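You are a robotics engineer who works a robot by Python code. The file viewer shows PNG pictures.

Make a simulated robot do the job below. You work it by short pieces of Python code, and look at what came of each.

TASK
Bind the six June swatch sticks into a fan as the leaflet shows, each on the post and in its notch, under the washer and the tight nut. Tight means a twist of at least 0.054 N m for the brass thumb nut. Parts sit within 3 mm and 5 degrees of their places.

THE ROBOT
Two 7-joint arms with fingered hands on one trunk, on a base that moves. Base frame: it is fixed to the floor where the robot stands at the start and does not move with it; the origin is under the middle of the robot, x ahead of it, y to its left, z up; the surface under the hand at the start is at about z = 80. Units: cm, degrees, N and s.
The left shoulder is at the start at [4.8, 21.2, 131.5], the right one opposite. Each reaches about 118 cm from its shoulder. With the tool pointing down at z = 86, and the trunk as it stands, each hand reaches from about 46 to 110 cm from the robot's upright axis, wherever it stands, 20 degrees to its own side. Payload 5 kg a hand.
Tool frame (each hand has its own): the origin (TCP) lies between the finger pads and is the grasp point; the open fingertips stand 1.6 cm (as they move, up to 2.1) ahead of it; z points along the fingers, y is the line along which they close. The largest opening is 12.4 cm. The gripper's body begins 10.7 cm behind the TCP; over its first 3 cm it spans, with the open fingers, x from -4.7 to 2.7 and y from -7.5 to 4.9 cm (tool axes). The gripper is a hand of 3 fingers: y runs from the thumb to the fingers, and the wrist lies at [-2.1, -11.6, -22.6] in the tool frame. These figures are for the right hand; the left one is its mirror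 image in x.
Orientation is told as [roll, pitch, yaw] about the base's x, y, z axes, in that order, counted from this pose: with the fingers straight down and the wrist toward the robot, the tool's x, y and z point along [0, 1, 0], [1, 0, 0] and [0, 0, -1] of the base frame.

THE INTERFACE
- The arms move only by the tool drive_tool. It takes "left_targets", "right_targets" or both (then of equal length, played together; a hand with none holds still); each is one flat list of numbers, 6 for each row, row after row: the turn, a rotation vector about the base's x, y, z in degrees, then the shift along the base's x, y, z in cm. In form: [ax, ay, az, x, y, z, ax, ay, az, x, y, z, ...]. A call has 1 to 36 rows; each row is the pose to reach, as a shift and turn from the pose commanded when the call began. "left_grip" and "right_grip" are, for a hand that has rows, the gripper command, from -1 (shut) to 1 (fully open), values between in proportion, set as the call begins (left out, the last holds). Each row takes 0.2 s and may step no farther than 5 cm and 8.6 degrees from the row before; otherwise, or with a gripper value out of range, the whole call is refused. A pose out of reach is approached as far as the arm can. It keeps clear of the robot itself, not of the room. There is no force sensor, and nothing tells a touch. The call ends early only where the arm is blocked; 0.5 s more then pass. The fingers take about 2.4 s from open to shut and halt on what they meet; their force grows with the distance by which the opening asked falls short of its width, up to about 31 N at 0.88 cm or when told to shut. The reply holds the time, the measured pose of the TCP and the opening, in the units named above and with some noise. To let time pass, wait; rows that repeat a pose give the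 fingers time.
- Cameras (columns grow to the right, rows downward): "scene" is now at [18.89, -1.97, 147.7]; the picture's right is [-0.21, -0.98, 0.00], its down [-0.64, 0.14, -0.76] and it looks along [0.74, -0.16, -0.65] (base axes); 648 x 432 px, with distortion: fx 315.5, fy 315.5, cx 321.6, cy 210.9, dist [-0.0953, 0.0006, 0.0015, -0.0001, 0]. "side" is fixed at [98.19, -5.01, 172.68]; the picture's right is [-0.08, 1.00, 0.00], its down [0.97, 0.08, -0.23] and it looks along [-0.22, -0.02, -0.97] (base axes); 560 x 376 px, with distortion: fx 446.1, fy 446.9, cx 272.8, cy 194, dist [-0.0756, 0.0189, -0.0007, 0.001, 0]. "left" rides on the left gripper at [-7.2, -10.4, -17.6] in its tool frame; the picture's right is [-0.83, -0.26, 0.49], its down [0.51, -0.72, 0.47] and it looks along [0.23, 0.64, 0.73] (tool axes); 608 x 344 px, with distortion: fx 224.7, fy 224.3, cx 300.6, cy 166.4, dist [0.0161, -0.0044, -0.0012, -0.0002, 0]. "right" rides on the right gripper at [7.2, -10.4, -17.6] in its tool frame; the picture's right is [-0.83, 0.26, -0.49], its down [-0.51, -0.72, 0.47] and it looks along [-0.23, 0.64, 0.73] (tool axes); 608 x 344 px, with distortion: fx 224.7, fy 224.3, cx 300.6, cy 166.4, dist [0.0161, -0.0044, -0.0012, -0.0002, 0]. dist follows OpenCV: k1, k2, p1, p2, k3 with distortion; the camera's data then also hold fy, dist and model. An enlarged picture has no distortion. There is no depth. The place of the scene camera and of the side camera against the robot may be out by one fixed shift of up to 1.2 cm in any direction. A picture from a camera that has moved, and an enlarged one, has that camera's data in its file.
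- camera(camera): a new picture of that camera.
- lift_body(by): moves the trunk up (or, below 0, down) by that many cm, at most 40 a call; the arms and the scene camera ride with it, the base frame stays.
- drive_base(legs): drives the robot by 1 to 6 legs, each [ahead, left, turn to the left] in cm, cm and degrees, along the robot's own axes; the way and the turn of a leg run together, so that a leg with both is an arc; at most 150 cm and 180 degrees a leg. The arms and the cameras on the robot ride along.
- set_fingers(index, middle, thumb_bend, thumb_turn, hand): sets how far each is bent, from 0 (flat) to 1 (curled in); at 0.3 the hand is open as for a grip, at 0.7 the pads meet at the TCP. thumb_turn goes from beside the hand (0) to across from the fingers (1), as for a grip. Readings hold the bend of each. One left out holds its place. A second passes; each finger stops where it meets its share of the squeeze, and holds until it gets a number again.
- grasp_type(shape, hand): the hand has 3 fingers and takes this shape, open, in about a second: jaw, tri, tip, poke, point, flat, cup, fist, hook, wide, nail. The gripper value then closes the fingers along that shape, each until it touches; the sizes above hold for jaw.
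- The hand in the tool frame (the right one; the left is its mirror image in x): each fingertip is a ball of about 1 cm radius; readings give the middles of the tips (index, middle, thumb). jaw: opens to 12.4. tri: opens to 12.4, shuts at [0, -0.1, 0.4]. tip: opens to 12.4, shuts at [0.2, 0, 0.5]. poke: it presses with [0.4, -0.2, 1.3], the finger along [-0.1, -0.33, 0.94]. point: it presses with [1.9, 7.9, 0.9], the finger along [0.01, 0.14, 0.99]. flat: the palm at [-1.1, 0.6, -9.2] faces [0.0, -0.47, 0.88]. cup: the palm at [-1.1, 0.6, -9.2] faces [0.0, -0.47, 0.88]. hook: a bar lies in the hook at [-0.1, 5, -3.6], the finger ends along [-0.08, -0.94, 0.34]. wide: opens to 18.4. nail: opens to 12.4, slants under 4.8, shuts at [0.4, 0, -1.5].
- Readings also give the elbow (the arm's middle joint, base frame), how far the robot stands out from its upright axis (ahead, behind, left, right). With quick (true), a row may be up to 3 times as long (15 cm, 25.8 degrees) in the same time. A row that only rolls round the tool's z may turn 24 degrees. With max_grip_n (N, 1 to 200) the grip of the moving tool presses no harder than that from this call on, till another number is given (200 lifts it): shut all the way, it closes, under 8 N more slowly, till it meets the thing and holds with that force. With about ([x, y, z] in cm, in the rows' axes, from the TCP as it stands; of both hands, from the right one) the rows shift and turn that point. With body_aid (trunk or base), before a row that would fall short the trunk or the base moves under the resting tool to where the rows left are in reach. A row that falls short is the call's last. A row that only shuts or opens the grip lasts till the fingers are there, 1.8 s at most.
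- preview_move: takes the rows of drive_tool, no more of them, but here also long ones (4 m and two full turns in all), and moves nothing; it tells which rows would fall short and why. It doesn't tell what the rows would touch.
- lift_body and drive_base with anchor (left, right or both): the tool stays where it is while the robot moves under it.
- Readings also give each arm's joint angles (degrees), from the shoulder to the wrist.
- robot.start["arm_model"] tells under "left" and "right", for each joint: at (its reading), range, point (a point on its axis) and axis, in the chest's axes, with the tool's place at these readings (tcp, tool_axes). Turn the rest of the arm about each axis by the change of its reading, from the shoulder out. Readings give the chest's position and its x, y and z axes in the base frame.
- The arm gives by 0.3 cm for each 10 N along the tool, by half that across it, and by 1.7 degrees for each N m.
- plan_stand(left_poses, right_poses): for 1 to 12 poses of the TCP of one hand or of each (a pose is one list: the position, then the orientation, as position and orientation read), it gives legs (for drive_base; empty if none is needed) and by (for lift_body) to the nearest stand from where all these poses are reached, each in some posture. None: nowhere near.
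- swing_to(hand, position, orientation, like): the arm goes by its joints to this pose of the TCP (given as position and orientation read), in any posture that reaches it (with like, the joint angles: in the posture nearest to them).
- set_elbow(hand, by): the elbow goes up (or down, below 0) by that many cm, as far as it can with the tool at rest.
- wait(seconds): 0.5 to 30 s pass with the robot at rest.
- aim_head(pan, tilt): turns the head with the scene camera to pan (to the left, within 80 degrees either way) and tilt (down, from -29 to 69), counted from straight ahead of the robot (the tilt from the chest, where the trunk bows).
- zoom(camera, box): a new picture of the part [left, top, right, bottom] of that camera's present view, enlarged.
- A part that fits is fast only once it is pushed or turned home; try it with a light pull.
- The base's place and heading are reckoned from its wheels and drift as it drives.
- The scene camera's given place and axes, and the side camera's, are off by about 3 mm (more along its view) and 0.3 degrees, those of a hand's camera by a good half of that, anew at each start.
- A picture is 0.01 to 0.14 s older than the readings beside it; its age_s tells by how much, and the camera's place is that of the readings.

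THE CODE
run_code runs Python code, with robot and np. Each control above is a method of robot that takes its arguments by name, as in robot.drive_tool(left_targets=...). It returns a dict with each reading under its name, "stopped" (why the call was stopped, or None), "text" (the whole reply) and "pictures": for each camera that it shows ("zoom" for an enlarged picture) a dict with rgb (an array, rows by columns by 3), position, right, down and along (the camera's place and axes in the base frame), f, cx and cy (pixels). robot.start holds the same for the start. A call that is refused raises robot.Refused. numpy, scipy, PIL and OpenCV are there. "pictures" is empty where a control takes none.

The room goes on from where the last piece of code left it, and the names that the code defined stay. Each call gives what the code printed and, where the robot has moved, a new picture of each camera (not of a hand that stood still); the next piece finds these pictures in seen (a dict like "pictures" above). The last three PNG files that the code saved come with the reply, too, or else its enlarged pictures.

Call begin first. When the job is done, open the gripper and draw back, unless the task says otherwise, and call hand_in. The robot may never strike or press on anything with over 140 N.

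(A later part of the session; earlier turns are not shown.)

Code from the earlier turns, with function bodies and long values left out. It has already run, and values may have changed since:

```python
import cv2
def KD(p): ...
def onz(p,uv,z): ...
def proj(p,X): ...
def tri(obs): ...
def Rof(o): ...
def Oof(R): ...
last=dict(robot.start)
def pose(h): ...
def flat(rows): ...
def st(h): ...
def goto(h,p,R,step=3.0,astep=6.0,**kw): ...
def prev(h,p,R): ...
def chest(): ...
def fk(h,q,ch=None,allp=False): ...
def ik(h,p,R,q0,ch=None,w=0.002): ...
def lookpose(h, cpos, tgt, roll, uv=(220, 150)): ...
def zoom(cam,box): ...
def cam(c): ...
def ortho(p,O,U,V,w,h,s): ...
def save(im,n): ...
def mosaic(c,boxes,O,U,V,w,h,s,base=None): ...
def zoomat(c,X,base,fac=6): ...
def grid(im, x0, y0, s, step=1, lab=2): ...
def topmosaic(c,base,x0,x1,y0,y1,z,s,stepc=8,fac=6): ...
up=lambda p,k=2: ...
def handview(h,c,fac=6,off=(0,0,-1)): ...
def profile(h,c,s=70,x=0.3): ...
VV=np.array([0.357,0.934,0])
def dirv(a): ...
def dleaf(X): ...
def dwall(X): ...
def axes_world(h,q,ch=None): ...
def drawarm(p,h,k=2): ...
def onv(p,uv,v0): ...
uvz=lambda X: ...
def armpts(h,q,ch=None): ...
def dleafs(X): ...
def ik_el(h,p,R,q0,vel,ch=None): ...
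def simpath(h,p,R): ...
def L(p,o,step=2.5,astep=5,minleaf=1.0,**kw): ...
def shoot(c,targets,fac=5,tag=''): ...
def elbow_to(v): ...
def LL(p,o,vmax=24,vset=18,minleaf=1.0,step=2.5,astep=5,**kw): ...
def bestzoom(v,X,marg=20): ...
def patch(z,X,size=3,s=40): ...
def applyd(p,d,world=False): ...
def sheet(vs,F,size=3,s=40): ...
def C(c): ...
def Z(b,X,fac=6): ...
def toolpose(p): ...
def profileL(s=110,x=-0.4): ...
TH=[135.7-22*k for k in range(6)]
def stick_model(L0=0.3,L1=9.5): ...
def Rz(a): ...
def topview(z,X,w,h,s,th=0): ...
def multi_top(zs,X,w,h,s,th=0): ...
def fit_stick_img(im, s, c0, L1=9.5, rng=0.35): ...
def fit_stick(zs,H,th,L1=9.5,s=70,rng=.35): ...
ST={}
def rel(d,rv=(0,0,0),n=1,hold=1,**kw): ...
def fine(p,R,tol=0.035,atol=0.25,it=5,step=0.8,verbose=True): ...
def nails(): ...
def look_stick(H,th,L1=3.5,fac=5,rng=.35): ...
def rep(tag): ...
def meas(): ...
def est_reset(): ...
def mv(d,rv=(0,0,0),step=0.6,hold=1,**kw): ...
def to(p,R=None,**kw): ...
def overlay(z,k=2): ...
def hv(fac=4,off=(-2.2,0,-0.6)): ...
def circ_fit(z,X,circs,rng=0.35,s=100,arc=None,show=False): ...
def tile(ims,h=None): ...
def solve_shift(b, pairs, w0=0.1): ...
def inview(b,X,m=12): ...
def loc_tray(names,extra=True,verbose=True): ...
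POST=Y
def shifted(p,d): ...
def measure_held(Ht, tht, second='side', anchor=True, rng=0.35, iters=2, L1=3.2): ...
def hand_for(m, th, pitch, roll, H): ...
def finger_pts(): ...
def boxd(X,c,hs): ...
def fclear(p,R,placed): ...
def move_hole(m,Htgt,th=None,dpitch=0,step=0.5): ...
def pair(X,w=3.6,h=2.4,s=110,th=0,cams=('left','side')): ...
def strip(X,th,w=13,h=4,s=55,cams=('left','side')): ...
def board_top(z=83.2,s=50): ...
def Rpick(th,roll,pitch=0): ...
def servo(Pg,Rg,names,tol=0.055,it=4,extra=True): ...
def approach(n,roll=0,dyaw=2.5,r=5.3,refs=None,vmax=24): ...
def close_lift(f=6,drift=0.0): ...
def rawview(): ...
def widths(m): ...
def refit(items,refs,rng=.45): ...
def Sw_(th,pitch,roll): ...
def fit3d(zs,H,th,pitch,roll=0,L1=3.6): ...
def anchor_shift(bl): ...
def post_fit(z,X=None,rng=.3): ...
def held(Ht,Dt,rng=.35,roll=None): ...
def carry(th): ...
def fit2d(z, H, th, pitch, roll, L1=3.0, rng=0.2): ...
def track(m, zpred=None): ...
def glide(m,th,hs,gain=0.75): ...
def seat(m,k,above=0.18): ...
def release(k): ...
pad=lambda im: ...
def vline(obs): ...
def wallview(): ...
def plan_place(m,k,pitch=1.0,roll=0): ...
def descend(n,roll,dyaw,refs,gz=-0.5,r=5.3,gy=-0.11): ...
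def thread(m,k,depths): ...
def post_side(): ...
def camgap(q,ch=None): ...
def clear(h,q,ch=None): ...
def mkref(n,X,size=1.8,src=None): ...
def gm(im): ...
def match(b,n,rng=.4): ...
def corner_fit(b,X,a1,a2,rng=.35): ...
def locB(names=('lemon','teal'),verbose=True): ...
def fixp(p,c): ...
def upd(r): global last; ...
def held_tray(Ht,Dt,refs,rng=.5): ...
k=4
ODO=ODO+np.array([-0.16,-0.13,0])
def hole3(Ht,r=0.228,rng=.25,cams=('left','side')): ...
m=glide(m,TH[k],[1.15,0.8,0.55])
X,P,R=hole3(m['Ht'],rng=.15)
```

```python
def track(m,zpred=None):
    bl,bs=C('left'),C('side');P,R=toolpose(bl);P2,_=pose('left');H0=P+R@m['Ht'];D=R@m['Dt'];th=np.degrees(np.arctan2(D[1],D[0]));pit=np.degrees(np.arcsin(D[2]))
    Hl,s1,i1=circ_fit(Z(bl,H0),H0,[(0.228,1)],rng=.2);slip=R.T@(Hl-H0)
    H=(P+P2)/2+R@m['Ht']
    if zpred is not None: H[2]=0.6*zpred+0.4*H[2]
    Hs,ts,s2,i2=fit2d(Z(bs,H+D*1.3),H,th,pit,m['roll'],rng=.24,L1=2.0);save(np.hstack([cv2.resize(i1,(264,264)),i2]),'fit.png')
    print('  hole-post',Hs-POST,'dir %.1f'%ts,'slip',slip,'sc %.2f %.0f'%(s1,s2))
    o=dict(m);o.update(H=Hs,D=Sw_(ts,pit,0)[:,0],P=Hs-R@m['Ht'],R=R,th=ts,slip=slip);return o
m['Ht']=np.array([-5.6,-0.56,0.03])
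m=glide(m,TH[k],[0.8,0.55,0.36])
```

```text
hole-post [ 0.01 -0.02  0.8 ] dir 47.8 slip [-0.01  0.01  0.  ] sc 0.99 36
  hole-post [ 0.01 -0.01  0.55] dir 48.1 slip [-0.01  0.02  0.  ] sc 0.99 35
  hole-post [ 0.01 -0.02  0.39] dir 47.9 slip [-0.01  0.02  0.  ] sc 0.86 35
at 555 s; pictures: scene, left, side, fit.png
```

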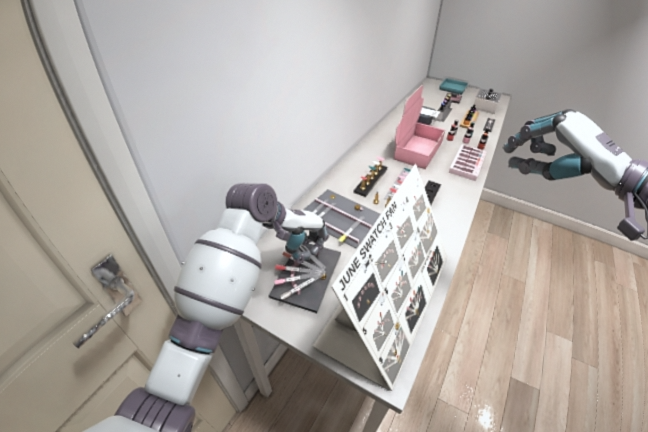

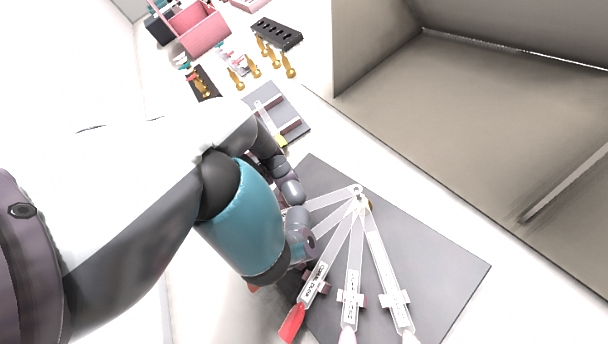

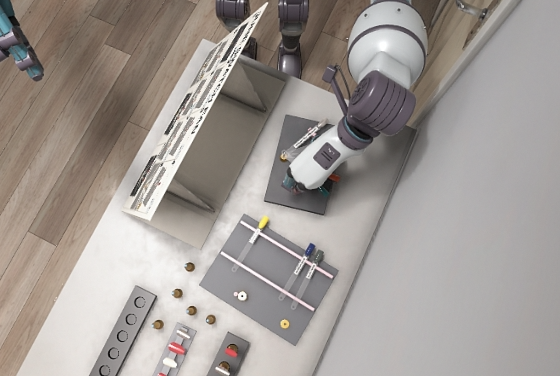

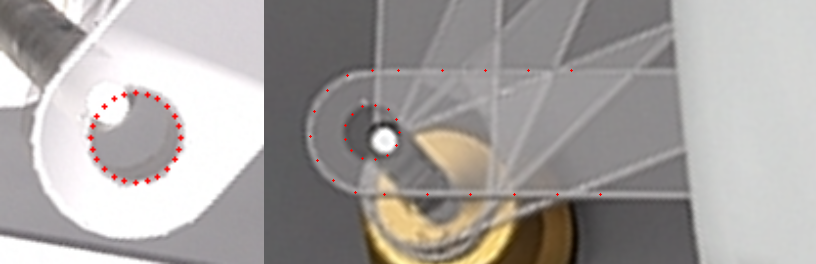

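```python
m=glide(m,TH[k],[0.03],gain=0.5)
print(m['H']-POST)
rel([0,0,-0.3],n=2,hold=2);m_=track(m,POST[2]-0.27)
bs=C('side');bc=C('scene');bl=C('left')
save(np.hstack([cv2.resize(up(Z(bl,POST,6),1),(664,376)),cv2.resize(up(Z(bc,POST,6),1),(564,376))]),'b.png')
```

```text
hole-post [0.02 0.07 0.01] dir 48.0 slip [-0.02  0.04  0.  ] sc 0.98 36
[0.02 0.07 0.01]
  hole-post [ 0.02  0.06 -0.25] dir 48.3 slip [-0.03  0.06  0.  ] sc 0.88 41
at 556 s; pictures: scene, left, side, fit.png, b.png
```

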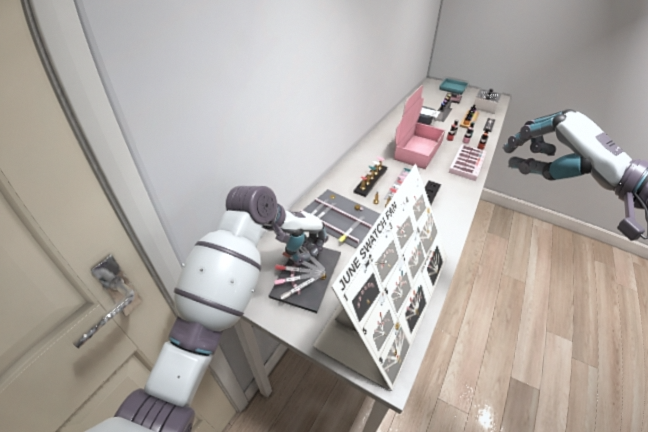

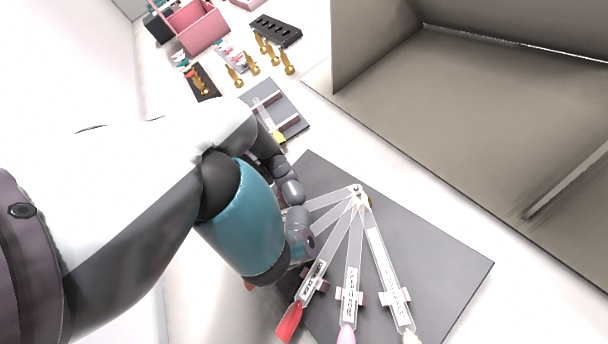

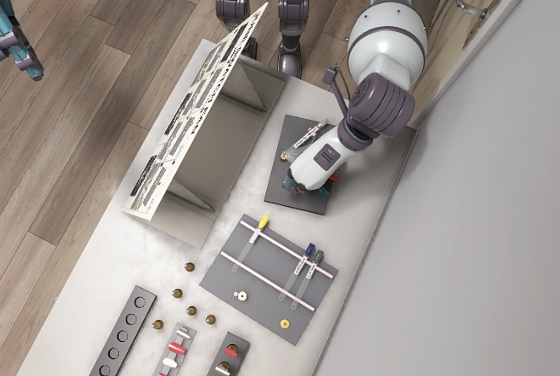

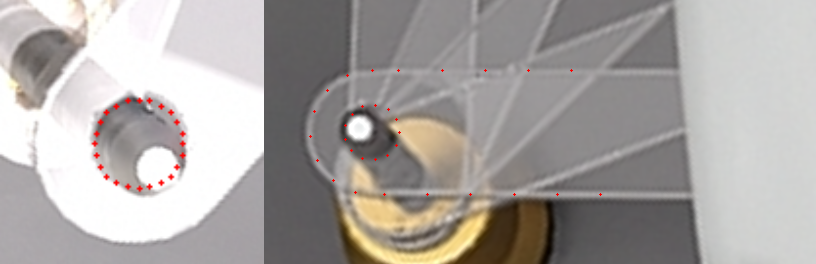

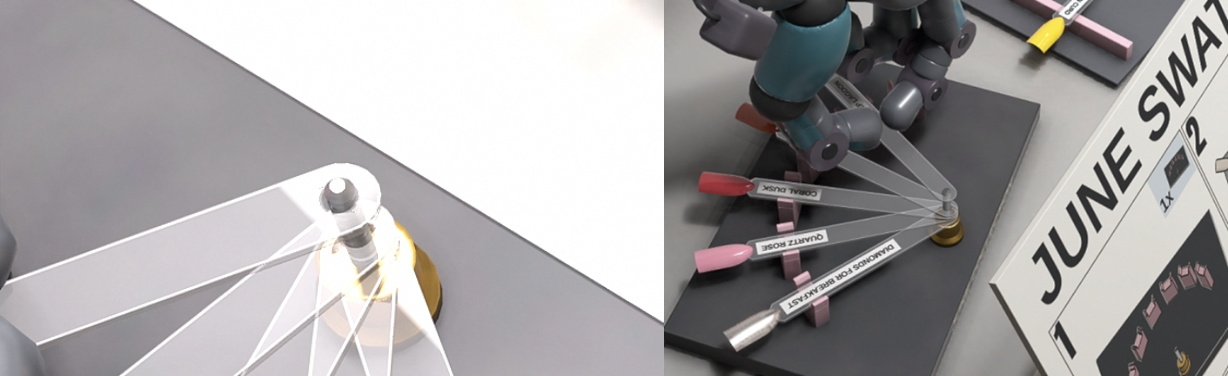

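```python
rel([0,-0.03,-0.35],n=2,hold=1);rel([0,0,-0.33],n=3,hold=2);m_=track(m,83.98);print(fclear(m_['P'],m_['R'],4),last['left_fingertips'])
X=np.r_[POST[:2],83.9]+dirv(TH[4])*6
save(np.vstack([strip(X,TH[4],w=15,h=5,s=45,cams=('left','side')),strip(X,TH[4],w=15,h=5,s=45,cams=('scene','scene'))]),'b.png')
```

```text
hole-post [ 0.14  0.13 -0.97] dir 47.7 slip [-0.03  0.04  0.  ] sc 0.83 47
(array([3.98, 2.07, 0.56, 0.46, 1.09, 0.02]), array([3.52, 1.79, 0.91, 0.07])) [[-0.62, 1.07, -1.4], [1.15, -0.35, -6.85], [-0.26, -1.22, -1.65]]
at 558 s; pictures: scene, left, side, fit.png, b.png
```

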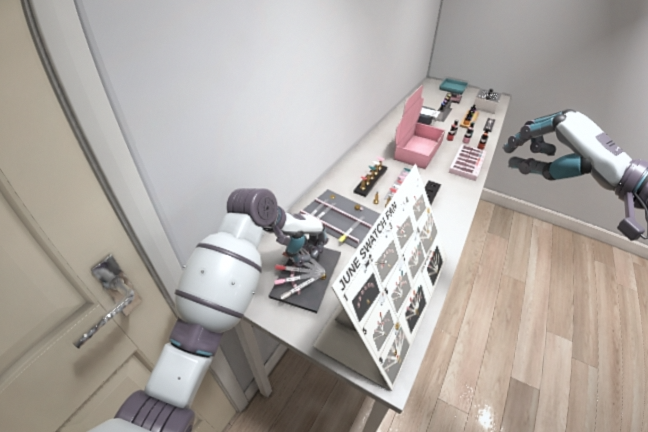

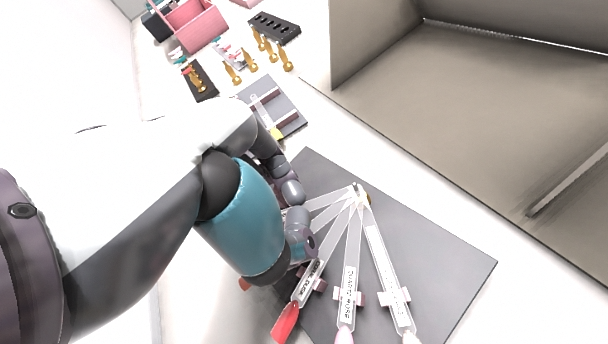

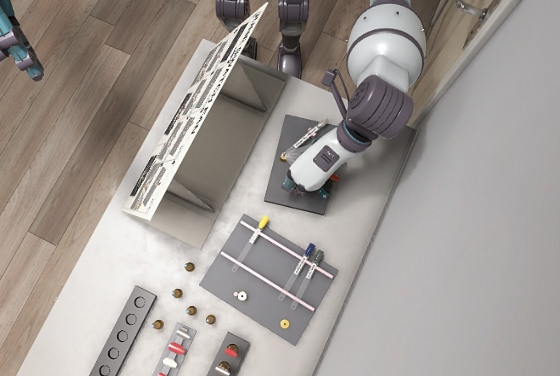

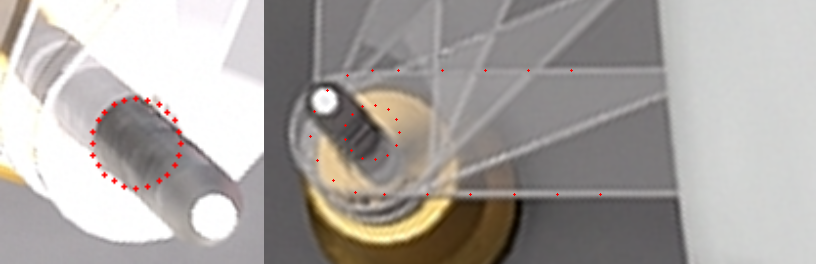

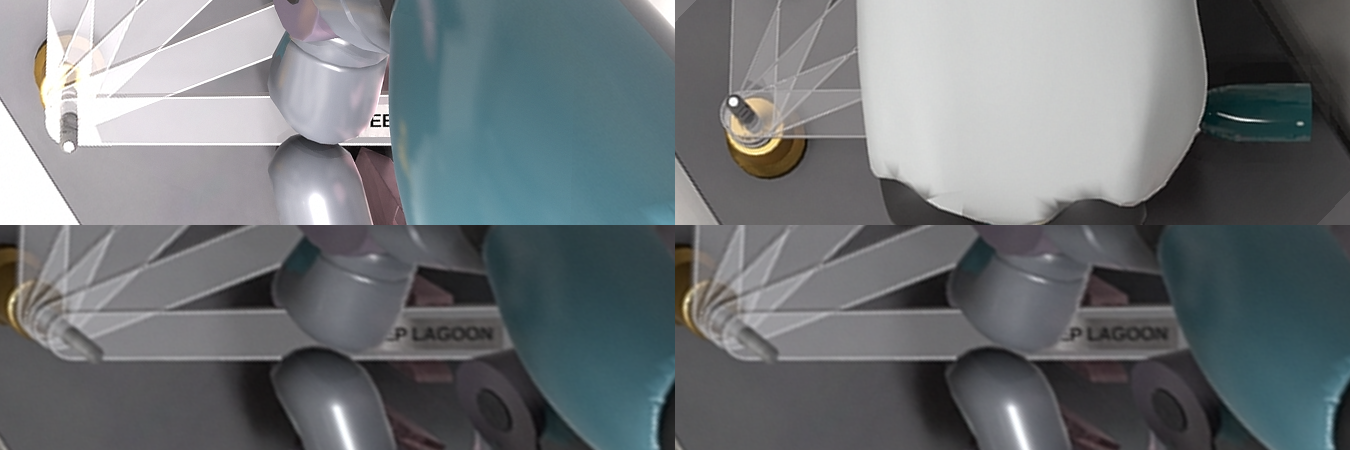

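```python
release(4)
LL([74,6,92],[0,0,5],vmax=22,vset=17)
b=C('left');d,psc,po=anchor_shift(b);print(d,psc);post_side()
X=POST+[0,0,-1.2]+dirv(75)*4
save(np.hstack([multi_top([shifted(Z(b,X,2.5),d),shifted(b,d)],X,17,17,40,0),multi_top([Z(C('side'),X,4)],X,17,17,40,0)]),'b.png')
```

```text
0.86 [[-0.45, 1.46, -1.41], [1.15, -0.41, -5.67], [-0.27, -1.46, -1.58]]
   elbow -1.2 [20.92 21.55 90.49]
   elbow -1.1 [20.01 21.03 90.15]
   elbow -1.0 [19.47 20.59 89.63]
left [np.float64(74.06), np.float64(5.8), np.float64(92.06)] [-0.1, 0.2, 5.3] w 0.87 q [38.7, 12.3, -9.0, 108.4, 6.2, -91.9, 16.6] elb [np.float64(26.05), np.float64(15.85), np.float64(90.82)] stopped None t 568.5
   clear (10.5, 8.9, 6.9, array([18.5, 24.1, 90.7])) chest [np.float64(3.46), np.float64(-14.84), np.float64(133.56)]
[ 0.    0.16 -0.02] 116.77626037597656
  post in side view [0.   0.01 0.  ] 203
at 568 s; pictures: scene, left, side, a.png, b.png
```

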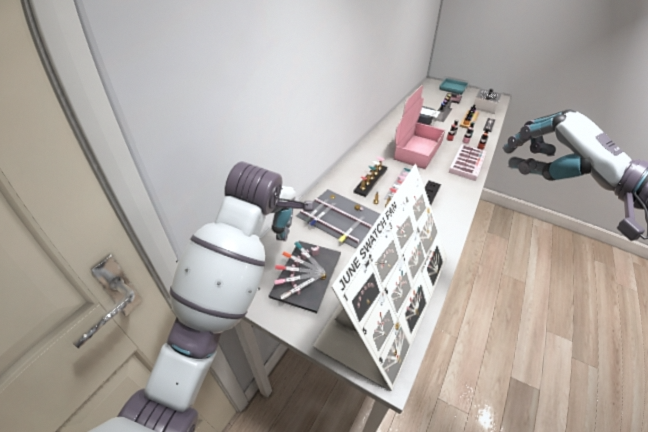

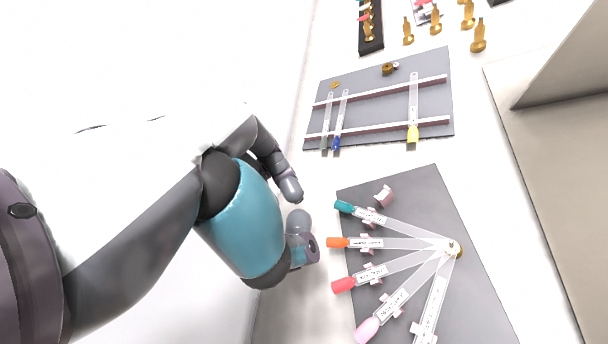

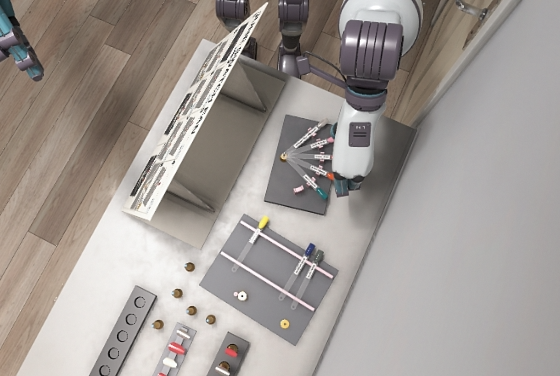

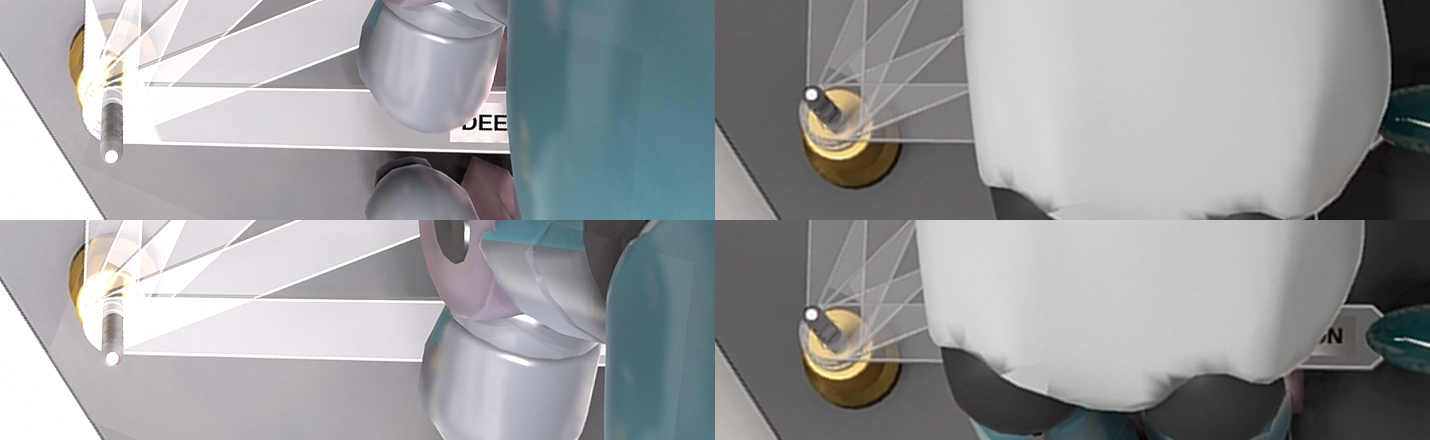

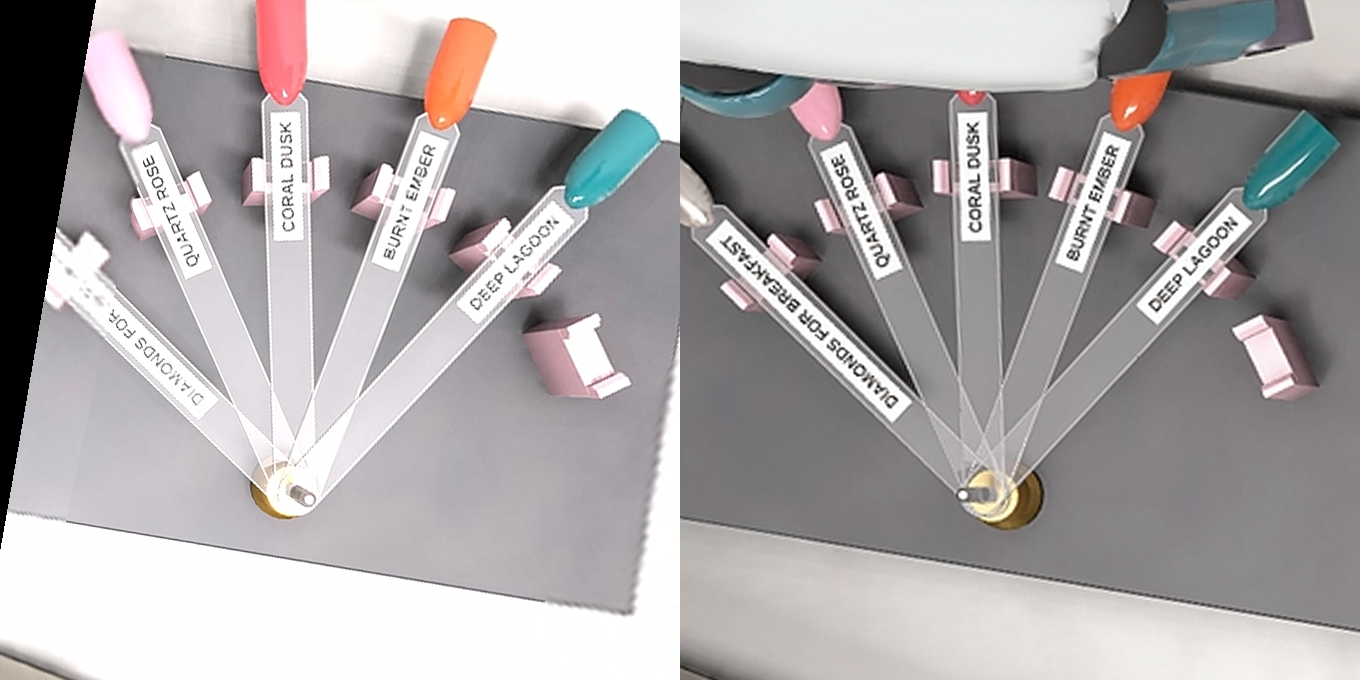

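```python
X=np.r_[POST[:2],83.75]+dirv(TH[4])*8
b=C('left');bs=C('side');bc=C('scene')
save(np.vstack([up(Z(b,X,6),2),up(Z(b,POST+[0,0,-1],6),2)]),'a.png')
save(np.hstack([multi_top([Z(bs,X,6)],X,5,4,110,TH[4]),multi_top([Z(bs,X,6)],np.r_[POST[:2],83.55]+dirv(TH[3])*8,5,4,110,TH[3])]),'b.png')
```

```text
at 568 s; pictures: a.png, b.png
```

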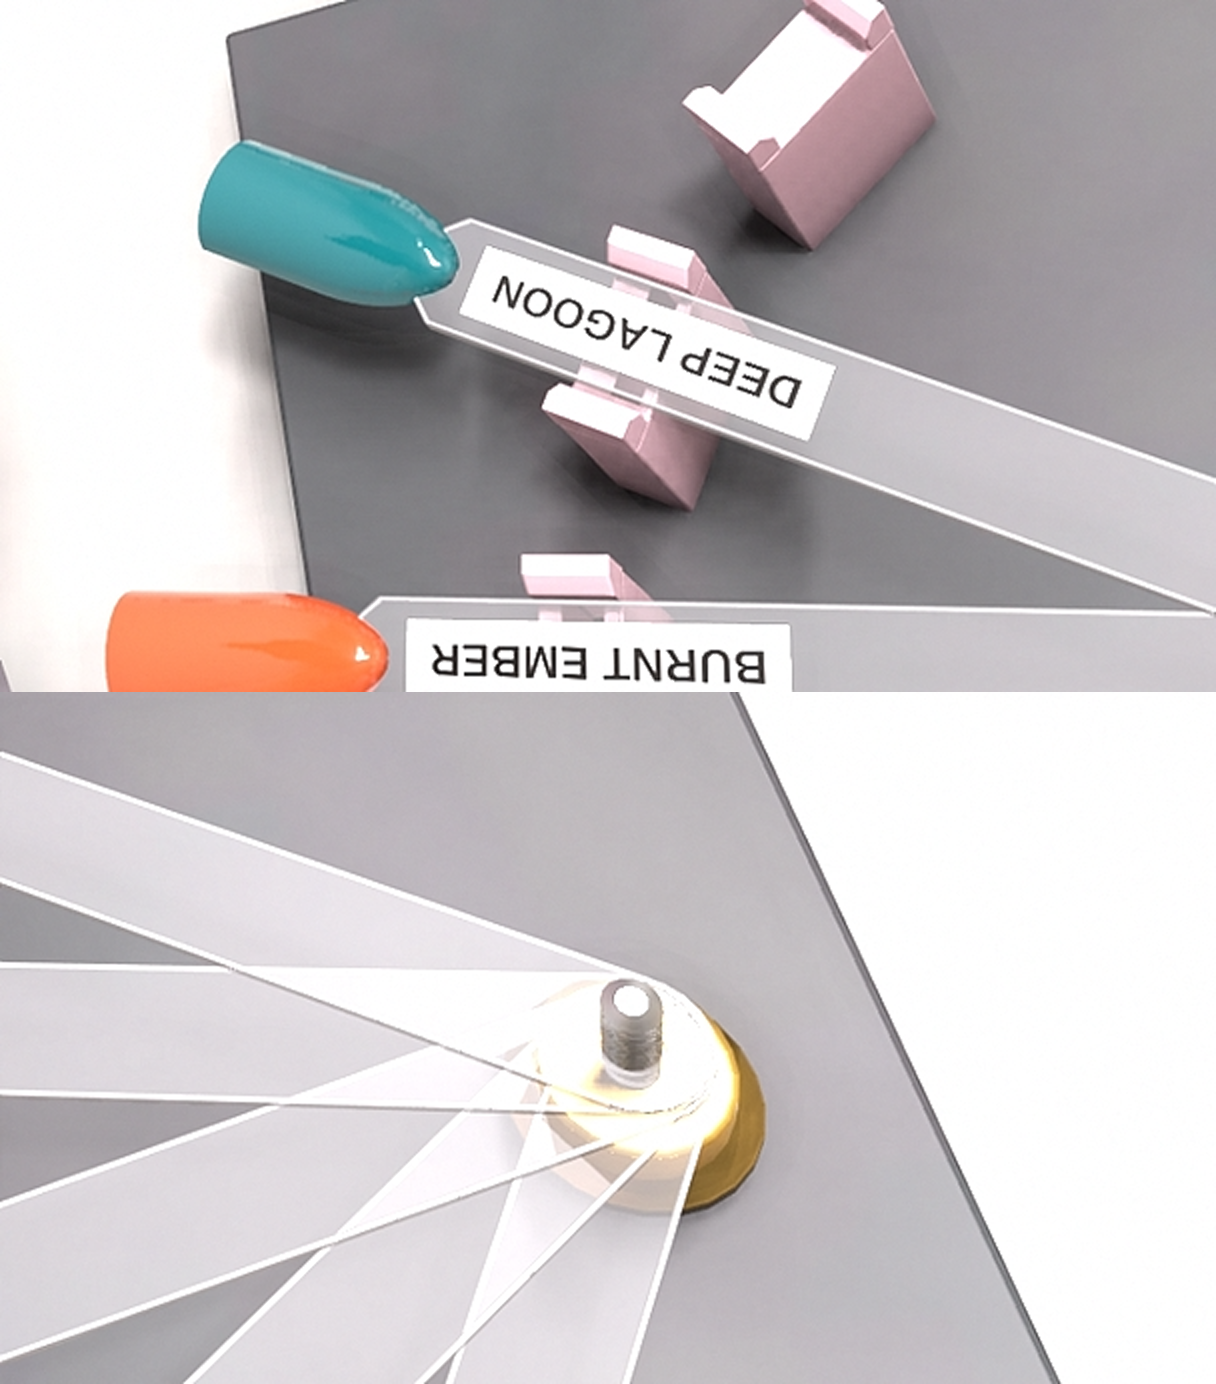

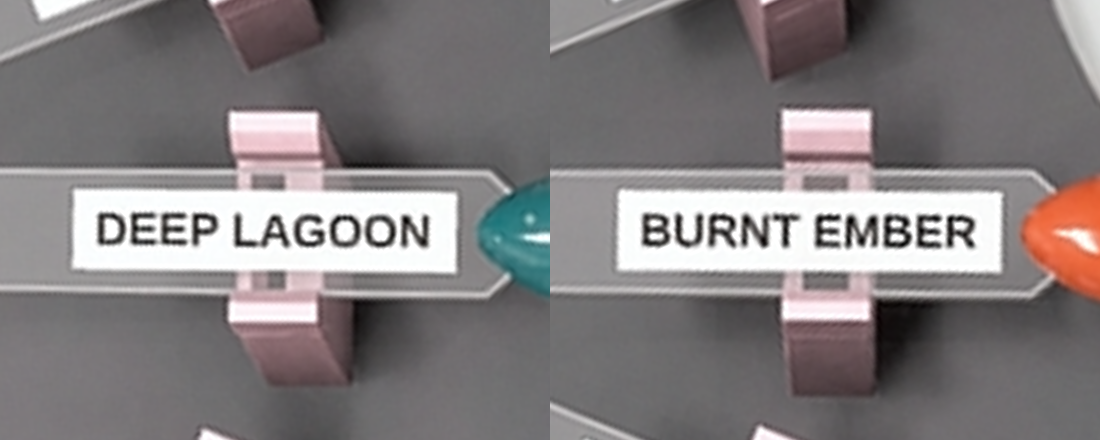

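```python
LL([84,2,92],[0,0,40],vmax=24,vset=19)
H,th=ST['slate'];G=H+dirv(th)*5.3
LL(G+[0,0,4.2],Rpick(th+3.5,2),vmax=26,vset=21)
rel([0,0,0],left_grip=-0.87);upd(robot.wait(seconds=0.5))
P,R=loc_tray(['lemon','harb'])
refit({'slate':ST['slate'],'harb':ST['harb']},['lemon'])
```

```text
elbow -1.0 [19.13 22.89 90.26]
   elbow -1.5 [24.17 21.87 92.23]
left [np.float64(84.02), np.float64(2.09), np.float64(92.15)] [0.3, -0.3, 39.8] w 0.87 q [54.7, 10.8, -25.4, 87.7, -8.3, -99.2, 56.2] elb [np.float64(37.04), np.float64(13.62), np.float64(97.23)] stopped None t 572.5
   clear (7.8, 10.7, 6.0, array([29.5, 26. , 97.3])) chest [np.float64(3.5), np.float64(-14.77), np.float64(133.45)]
left [np.float64(95.35), np.float64(1.4), np.float64(86.25)] [-0.4, 1.7, 69.5] w 0.87 q [72.4, -1.7, -22.4, 42.4, -17.8, -91.9, 83.7] elb [np.float64(46.62), np.float64(3.34), np.float64(108.16)] stopped None t 575.4
   clear (6.4, 13.0, 13.8, array([ 42.4,  19.9, 108.3])) chest [np.float64(3.65), np.float64(-14.82), np.float64(133.48)]
  shift [0.15 0.05 0.05] [0.014, 0.009, 0.014] [0.01 0.01 0.04]
  shift [0.16 0.05 0.03] [0.008, 0.01] [0.01 0.01 0.04]
slate [100.04  -0.78  81.92] 156.3 [-0.   -0.04  0.  ] 98
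harb [98.46 -3.32 81.92] 152.4 [ 0.01 -0.02  0.  ] 101
at 577 s; pictures: scene, left, side, loc.png, b.png
```

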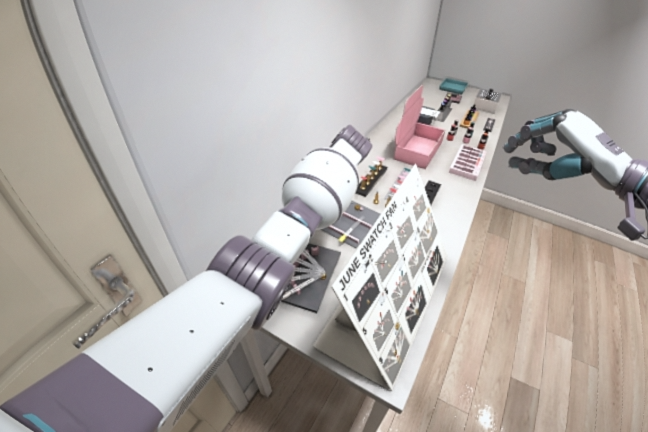

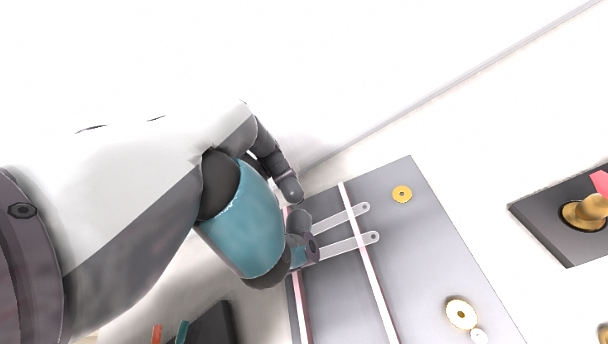

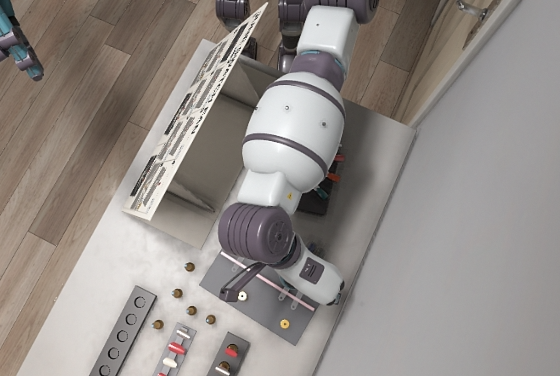

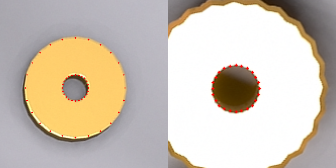

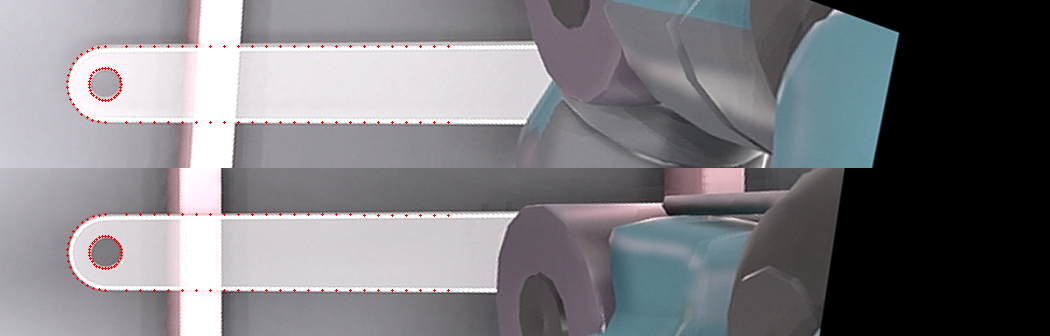

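```python
Pg,Rg=descend('slate',2,3.5,['harb'],gz=-0.56,r=5.3,gy=-0.12)
```

```text
left [np.float64(94.61), np.float64(1.49), np.float64(82.89)] [0.1, 1.9, 70.0] w 0.81 q [71.7, -1.5, -24.1, 39.9, -16.4, -89.8, 85.9] elb [np.float64(46.26), np.float64(3.64), np.float64(107.42)] stopped None t 578.1
   clear (6.4, 13.0, 11.5, array([ 42. ,  19.9, 107.7])) chest [np.float64(3.66), np.float64(-14.77), np.float64(133.51)]
  servo [ 0.14 -0.08 -0.83] [-0.16 -0.31 -0.14]
  servo [ 0.04  0.04 -0.04] [-0.11 -0.3  -0.15]
  mid [ 0.01  0.11 -0.39]
  servo [-0.05 -0.03  0.02] [-0.11 -0.18 -0.18]
  G in tool [-0.36 -0.16 -0.58] 0.81 [[-0.51, 1.4, -1.41], [1.15, -0.41, -5.67], [-0.27, -1.46, -1.58]] (6.5, 12.9, 10.1, array([ 42.3,  19.9, 108.4]))
at 581 s; pictures: scene, left, side, loc.png, a.png
```

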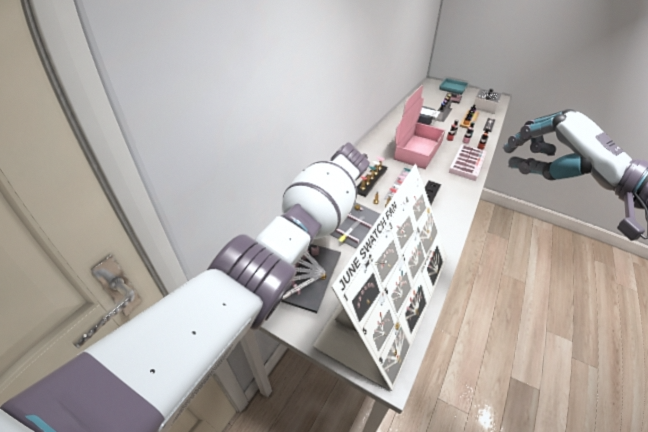

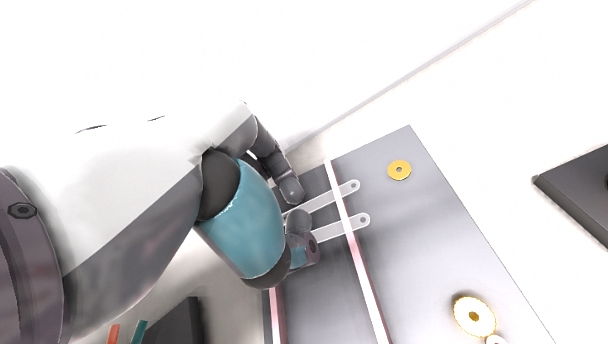

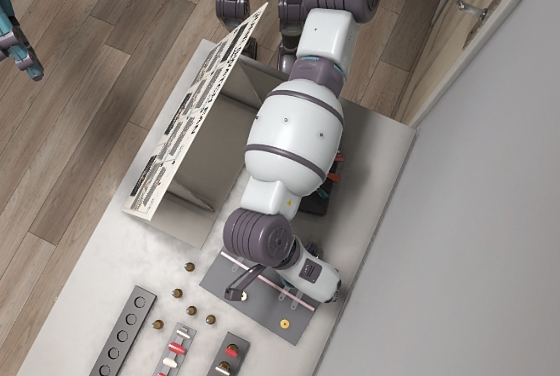

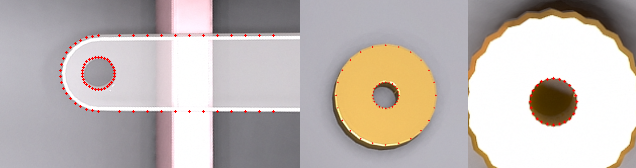

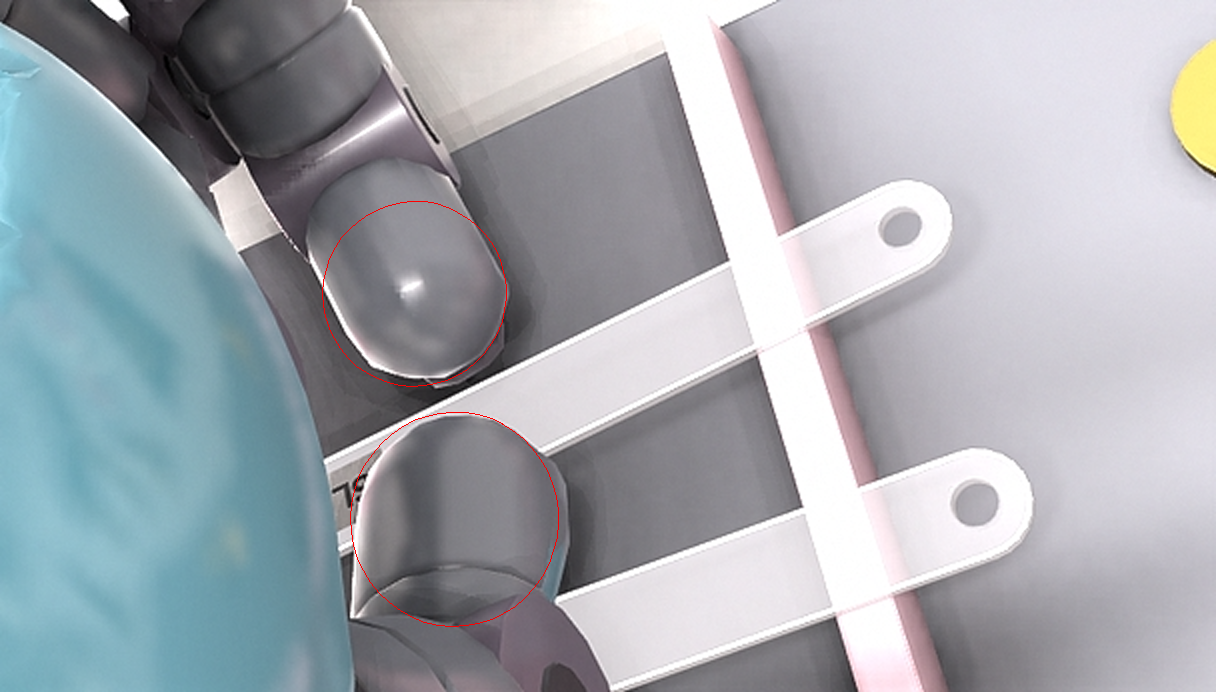

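```python
close_lift(5,-0.3)
```

```text
0.31 [[-0.62, 1.15, -1.37], [1.25, -0.43, -6.79], [-0.28, -1.42, -1.57]]
0.31 [[-0.62, 1.15, -1.37], [1.25, -0.43, -6.79], [-0.28, -1.42, -1.57]]
at 585 s; pictures: scene, left, side, a.png
```

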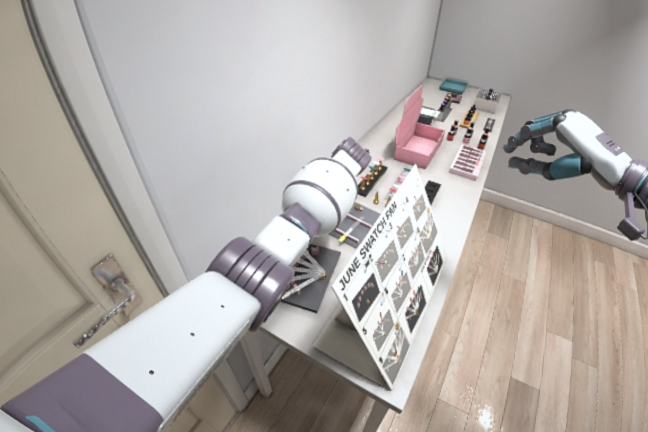

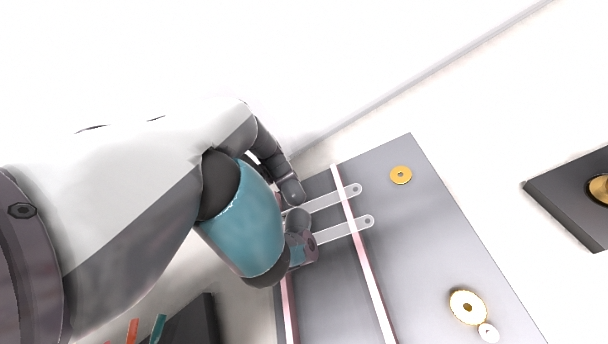

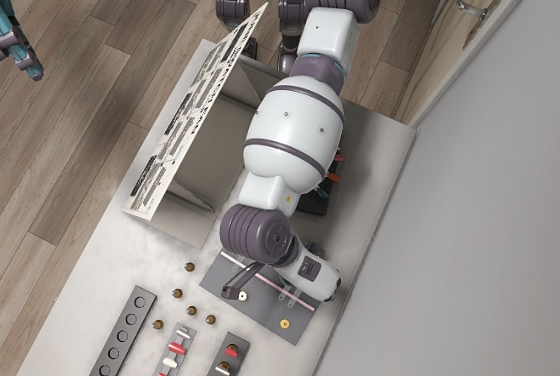

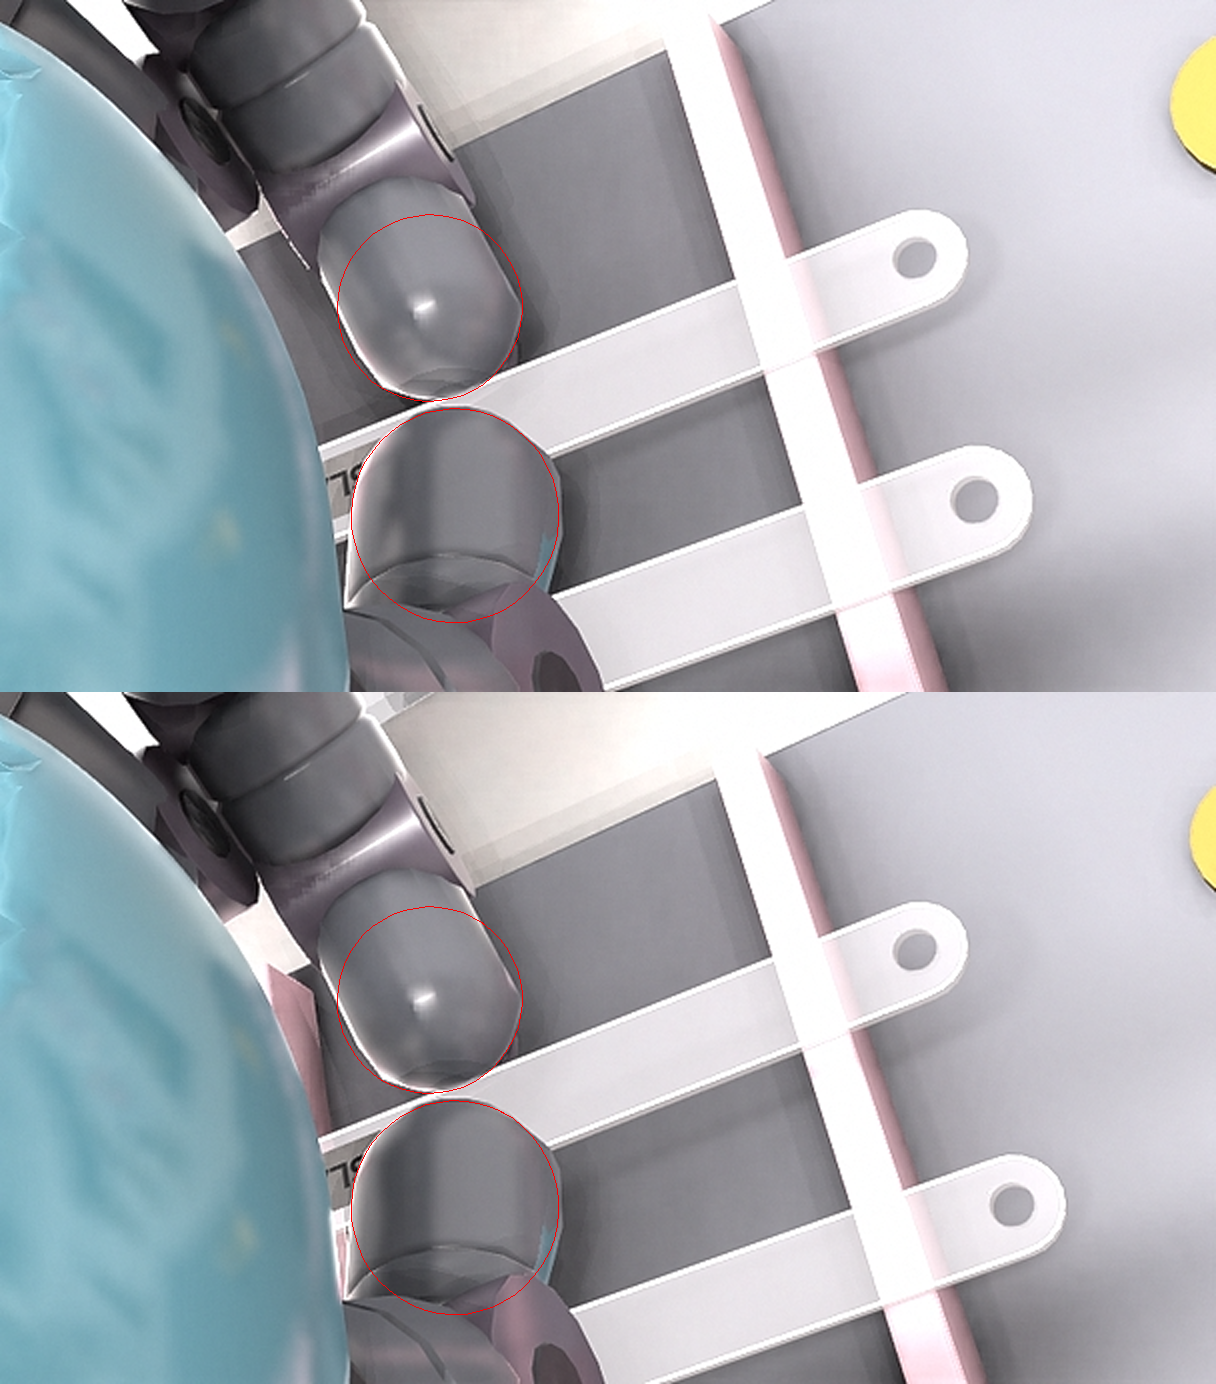

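```python
m=held_tray(np.array([-5.6,-0.45,-0.3]),np.array([.99,0.07,-0.07]),['harb'])
Rr=Rof([0,0,TH[5]+5-90]);tp=POST+[0,0,3.7]-Rr@np.array([-5.7,-0.3,-0.7]);print(tp,Oof(Rr))
q0=np.array([39.6,12.6,-7.7,97.7,37.5,-86.7,-18.6])
p,R=hand_for(m,TH[5],1,0,POST);print(p,Oof(R))
for v in (12,16,20,24):
    q,e=ik_el('left',p,R,q0,v);print(v,q.round(),round(e,2),clear('left',q),camgap(q))
```

```text
hole [99.66 -1.46 83.72] dir 152.3 pitch 1.0 roll 0.4 sc 116 shift [0.09 0.12 0.1 ] tool [-5.6  -0.92 -0.73] [ 0.99  0.13 -0.02]
[74.21 -2.06 87.93] [  0.    0.  -59.3]
[74.34 -2.4  84.19] [ -0.06   0.01 -56.7 ]
12 [ 42.  -6.   9.  91.  24. -97. -57.] 0.0 (9.6, 5.6, 8.1, array([26.2, 12. , 91.3])) -1.2
16 [ 42.  -0.   3.  91.  30. -94. -51.] 0.0 (11.6, 5.6, 9.3, array([24.4, 16. , 90.9])) -0.2
20 [ 41.   5.  -3.  91.  35. -91. -46.] 0.0 (13.0, 5.7, 9.3, array([22.8, 20. , 91. ])) 1.0
24 [ 42.  11.  -9.  91.  41. -87. -42.] 0.0 (14.4, 5.7, 7.4, array([21.4, 24. , 91.7])) 2.1
at 585 s; pictures: loc.png, fit.png
```

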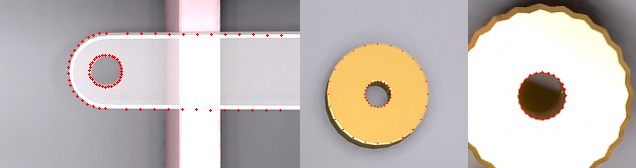

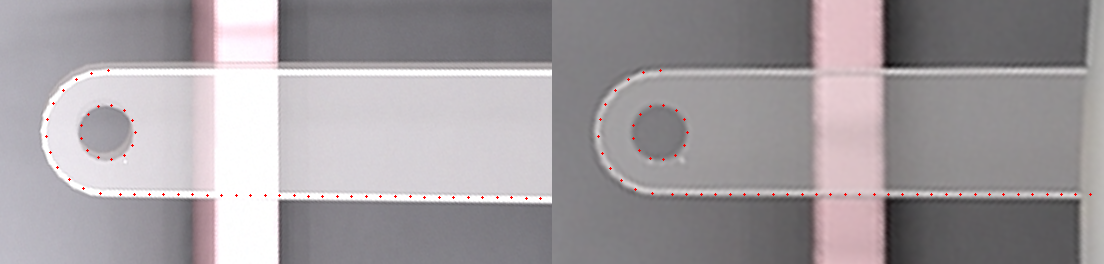

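```python
rel(np.array([0,0,3.5])-VV*1,n=3)
LL([81,0,90],[0,0,38],step=2,astep=4,vmax=22,vset=18)
p,R=hand_for(m,TH[5],1,0,POST+[0,0,2.6])
LL(p+[0,0,1],R,step=2,astep=4,vmax=24,vset=19);L(p,R,step=0.7);upd(robot.wait(seconds=0.5));print(last['left_width'],last['left_fingertips'],camgap(np.array(last['left_joint angles'])))
def look3(X,name='b.png'):
    save(np.hstack([cv2.resize(Z(C(c),X,6)['rgb'],s) for c,s in (('left',(608,344)),('side',(512,344)),('scene',(516,344)))]),name)
look3(POST)
```

```text
   elbow -1.8 [33.73 19.63 98.92]
left [np.float64(80.95), np.float64(-0.1), np.float64(89.87)] [0.1, -0.2, 38.1] w 0.21 q [49.5, 7.7, -23.0, 91.9, -12.8, -98.6, 53.6] elb [np.float64(34.07), np.float64(11.39), np.float64(94.5)] stopped None t 589.5
   clear (4.9, 14.1, 9.4, array([27.5, 22.6, 94.3])) chest [np.float64(3.57), np.float64(-14.81), np.float64(133.45)]
   elbow -2.3 [24.5  21.38 92.25]
   elbow -1.9 [22.76 20.95 91.31]
   elbow -1.6 [21.44 22.3  91.45]
   elbow -1.9 [22.46 21.5  91.38]
left [np.float64(74.39), np.float64(-2.5), np.float64(87.84)] [-0.2, -0.1, -56.5] w 0.16 q [44.2, 13.0, -10.7, 93.8, 43.3, -89.2, -37.6] elb [np.float64(29.88), np.float64(16.23), np.float64(92.8)] stopped None t 600.7
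   clear (13.7, 5.7, 5.3, array([22.1, 26. , 93. ])) chest [np.float64(3.56), np.float64(-14.8), np.float64(133.62)]
left [np.float64(74.26), np.float64(-2.42), np.float64(86.8)] [-0.1, 0.3, -57.1] w 0.16 q [43.8, 13.1, -11.1, 93.1, 43.2, -88.5, -38.4] elb [np.float64(29.43), np.float64(16.43), np.float64(92.81)] stopped None t 601.5
   clear (13.8, 5.7, 5.4, array([21.8, 26. , 92.8])) chest [np.float64(3.57), np.float64(-14.77), np.float64(133.62)]
0.16 [[-0.62, 1.15, -1.37], [1.16, -0.43, -6.87], [-0.27, -1.3, -1.57]] 2.4
at 602 s; pictures: scene, left, side, b.png
```

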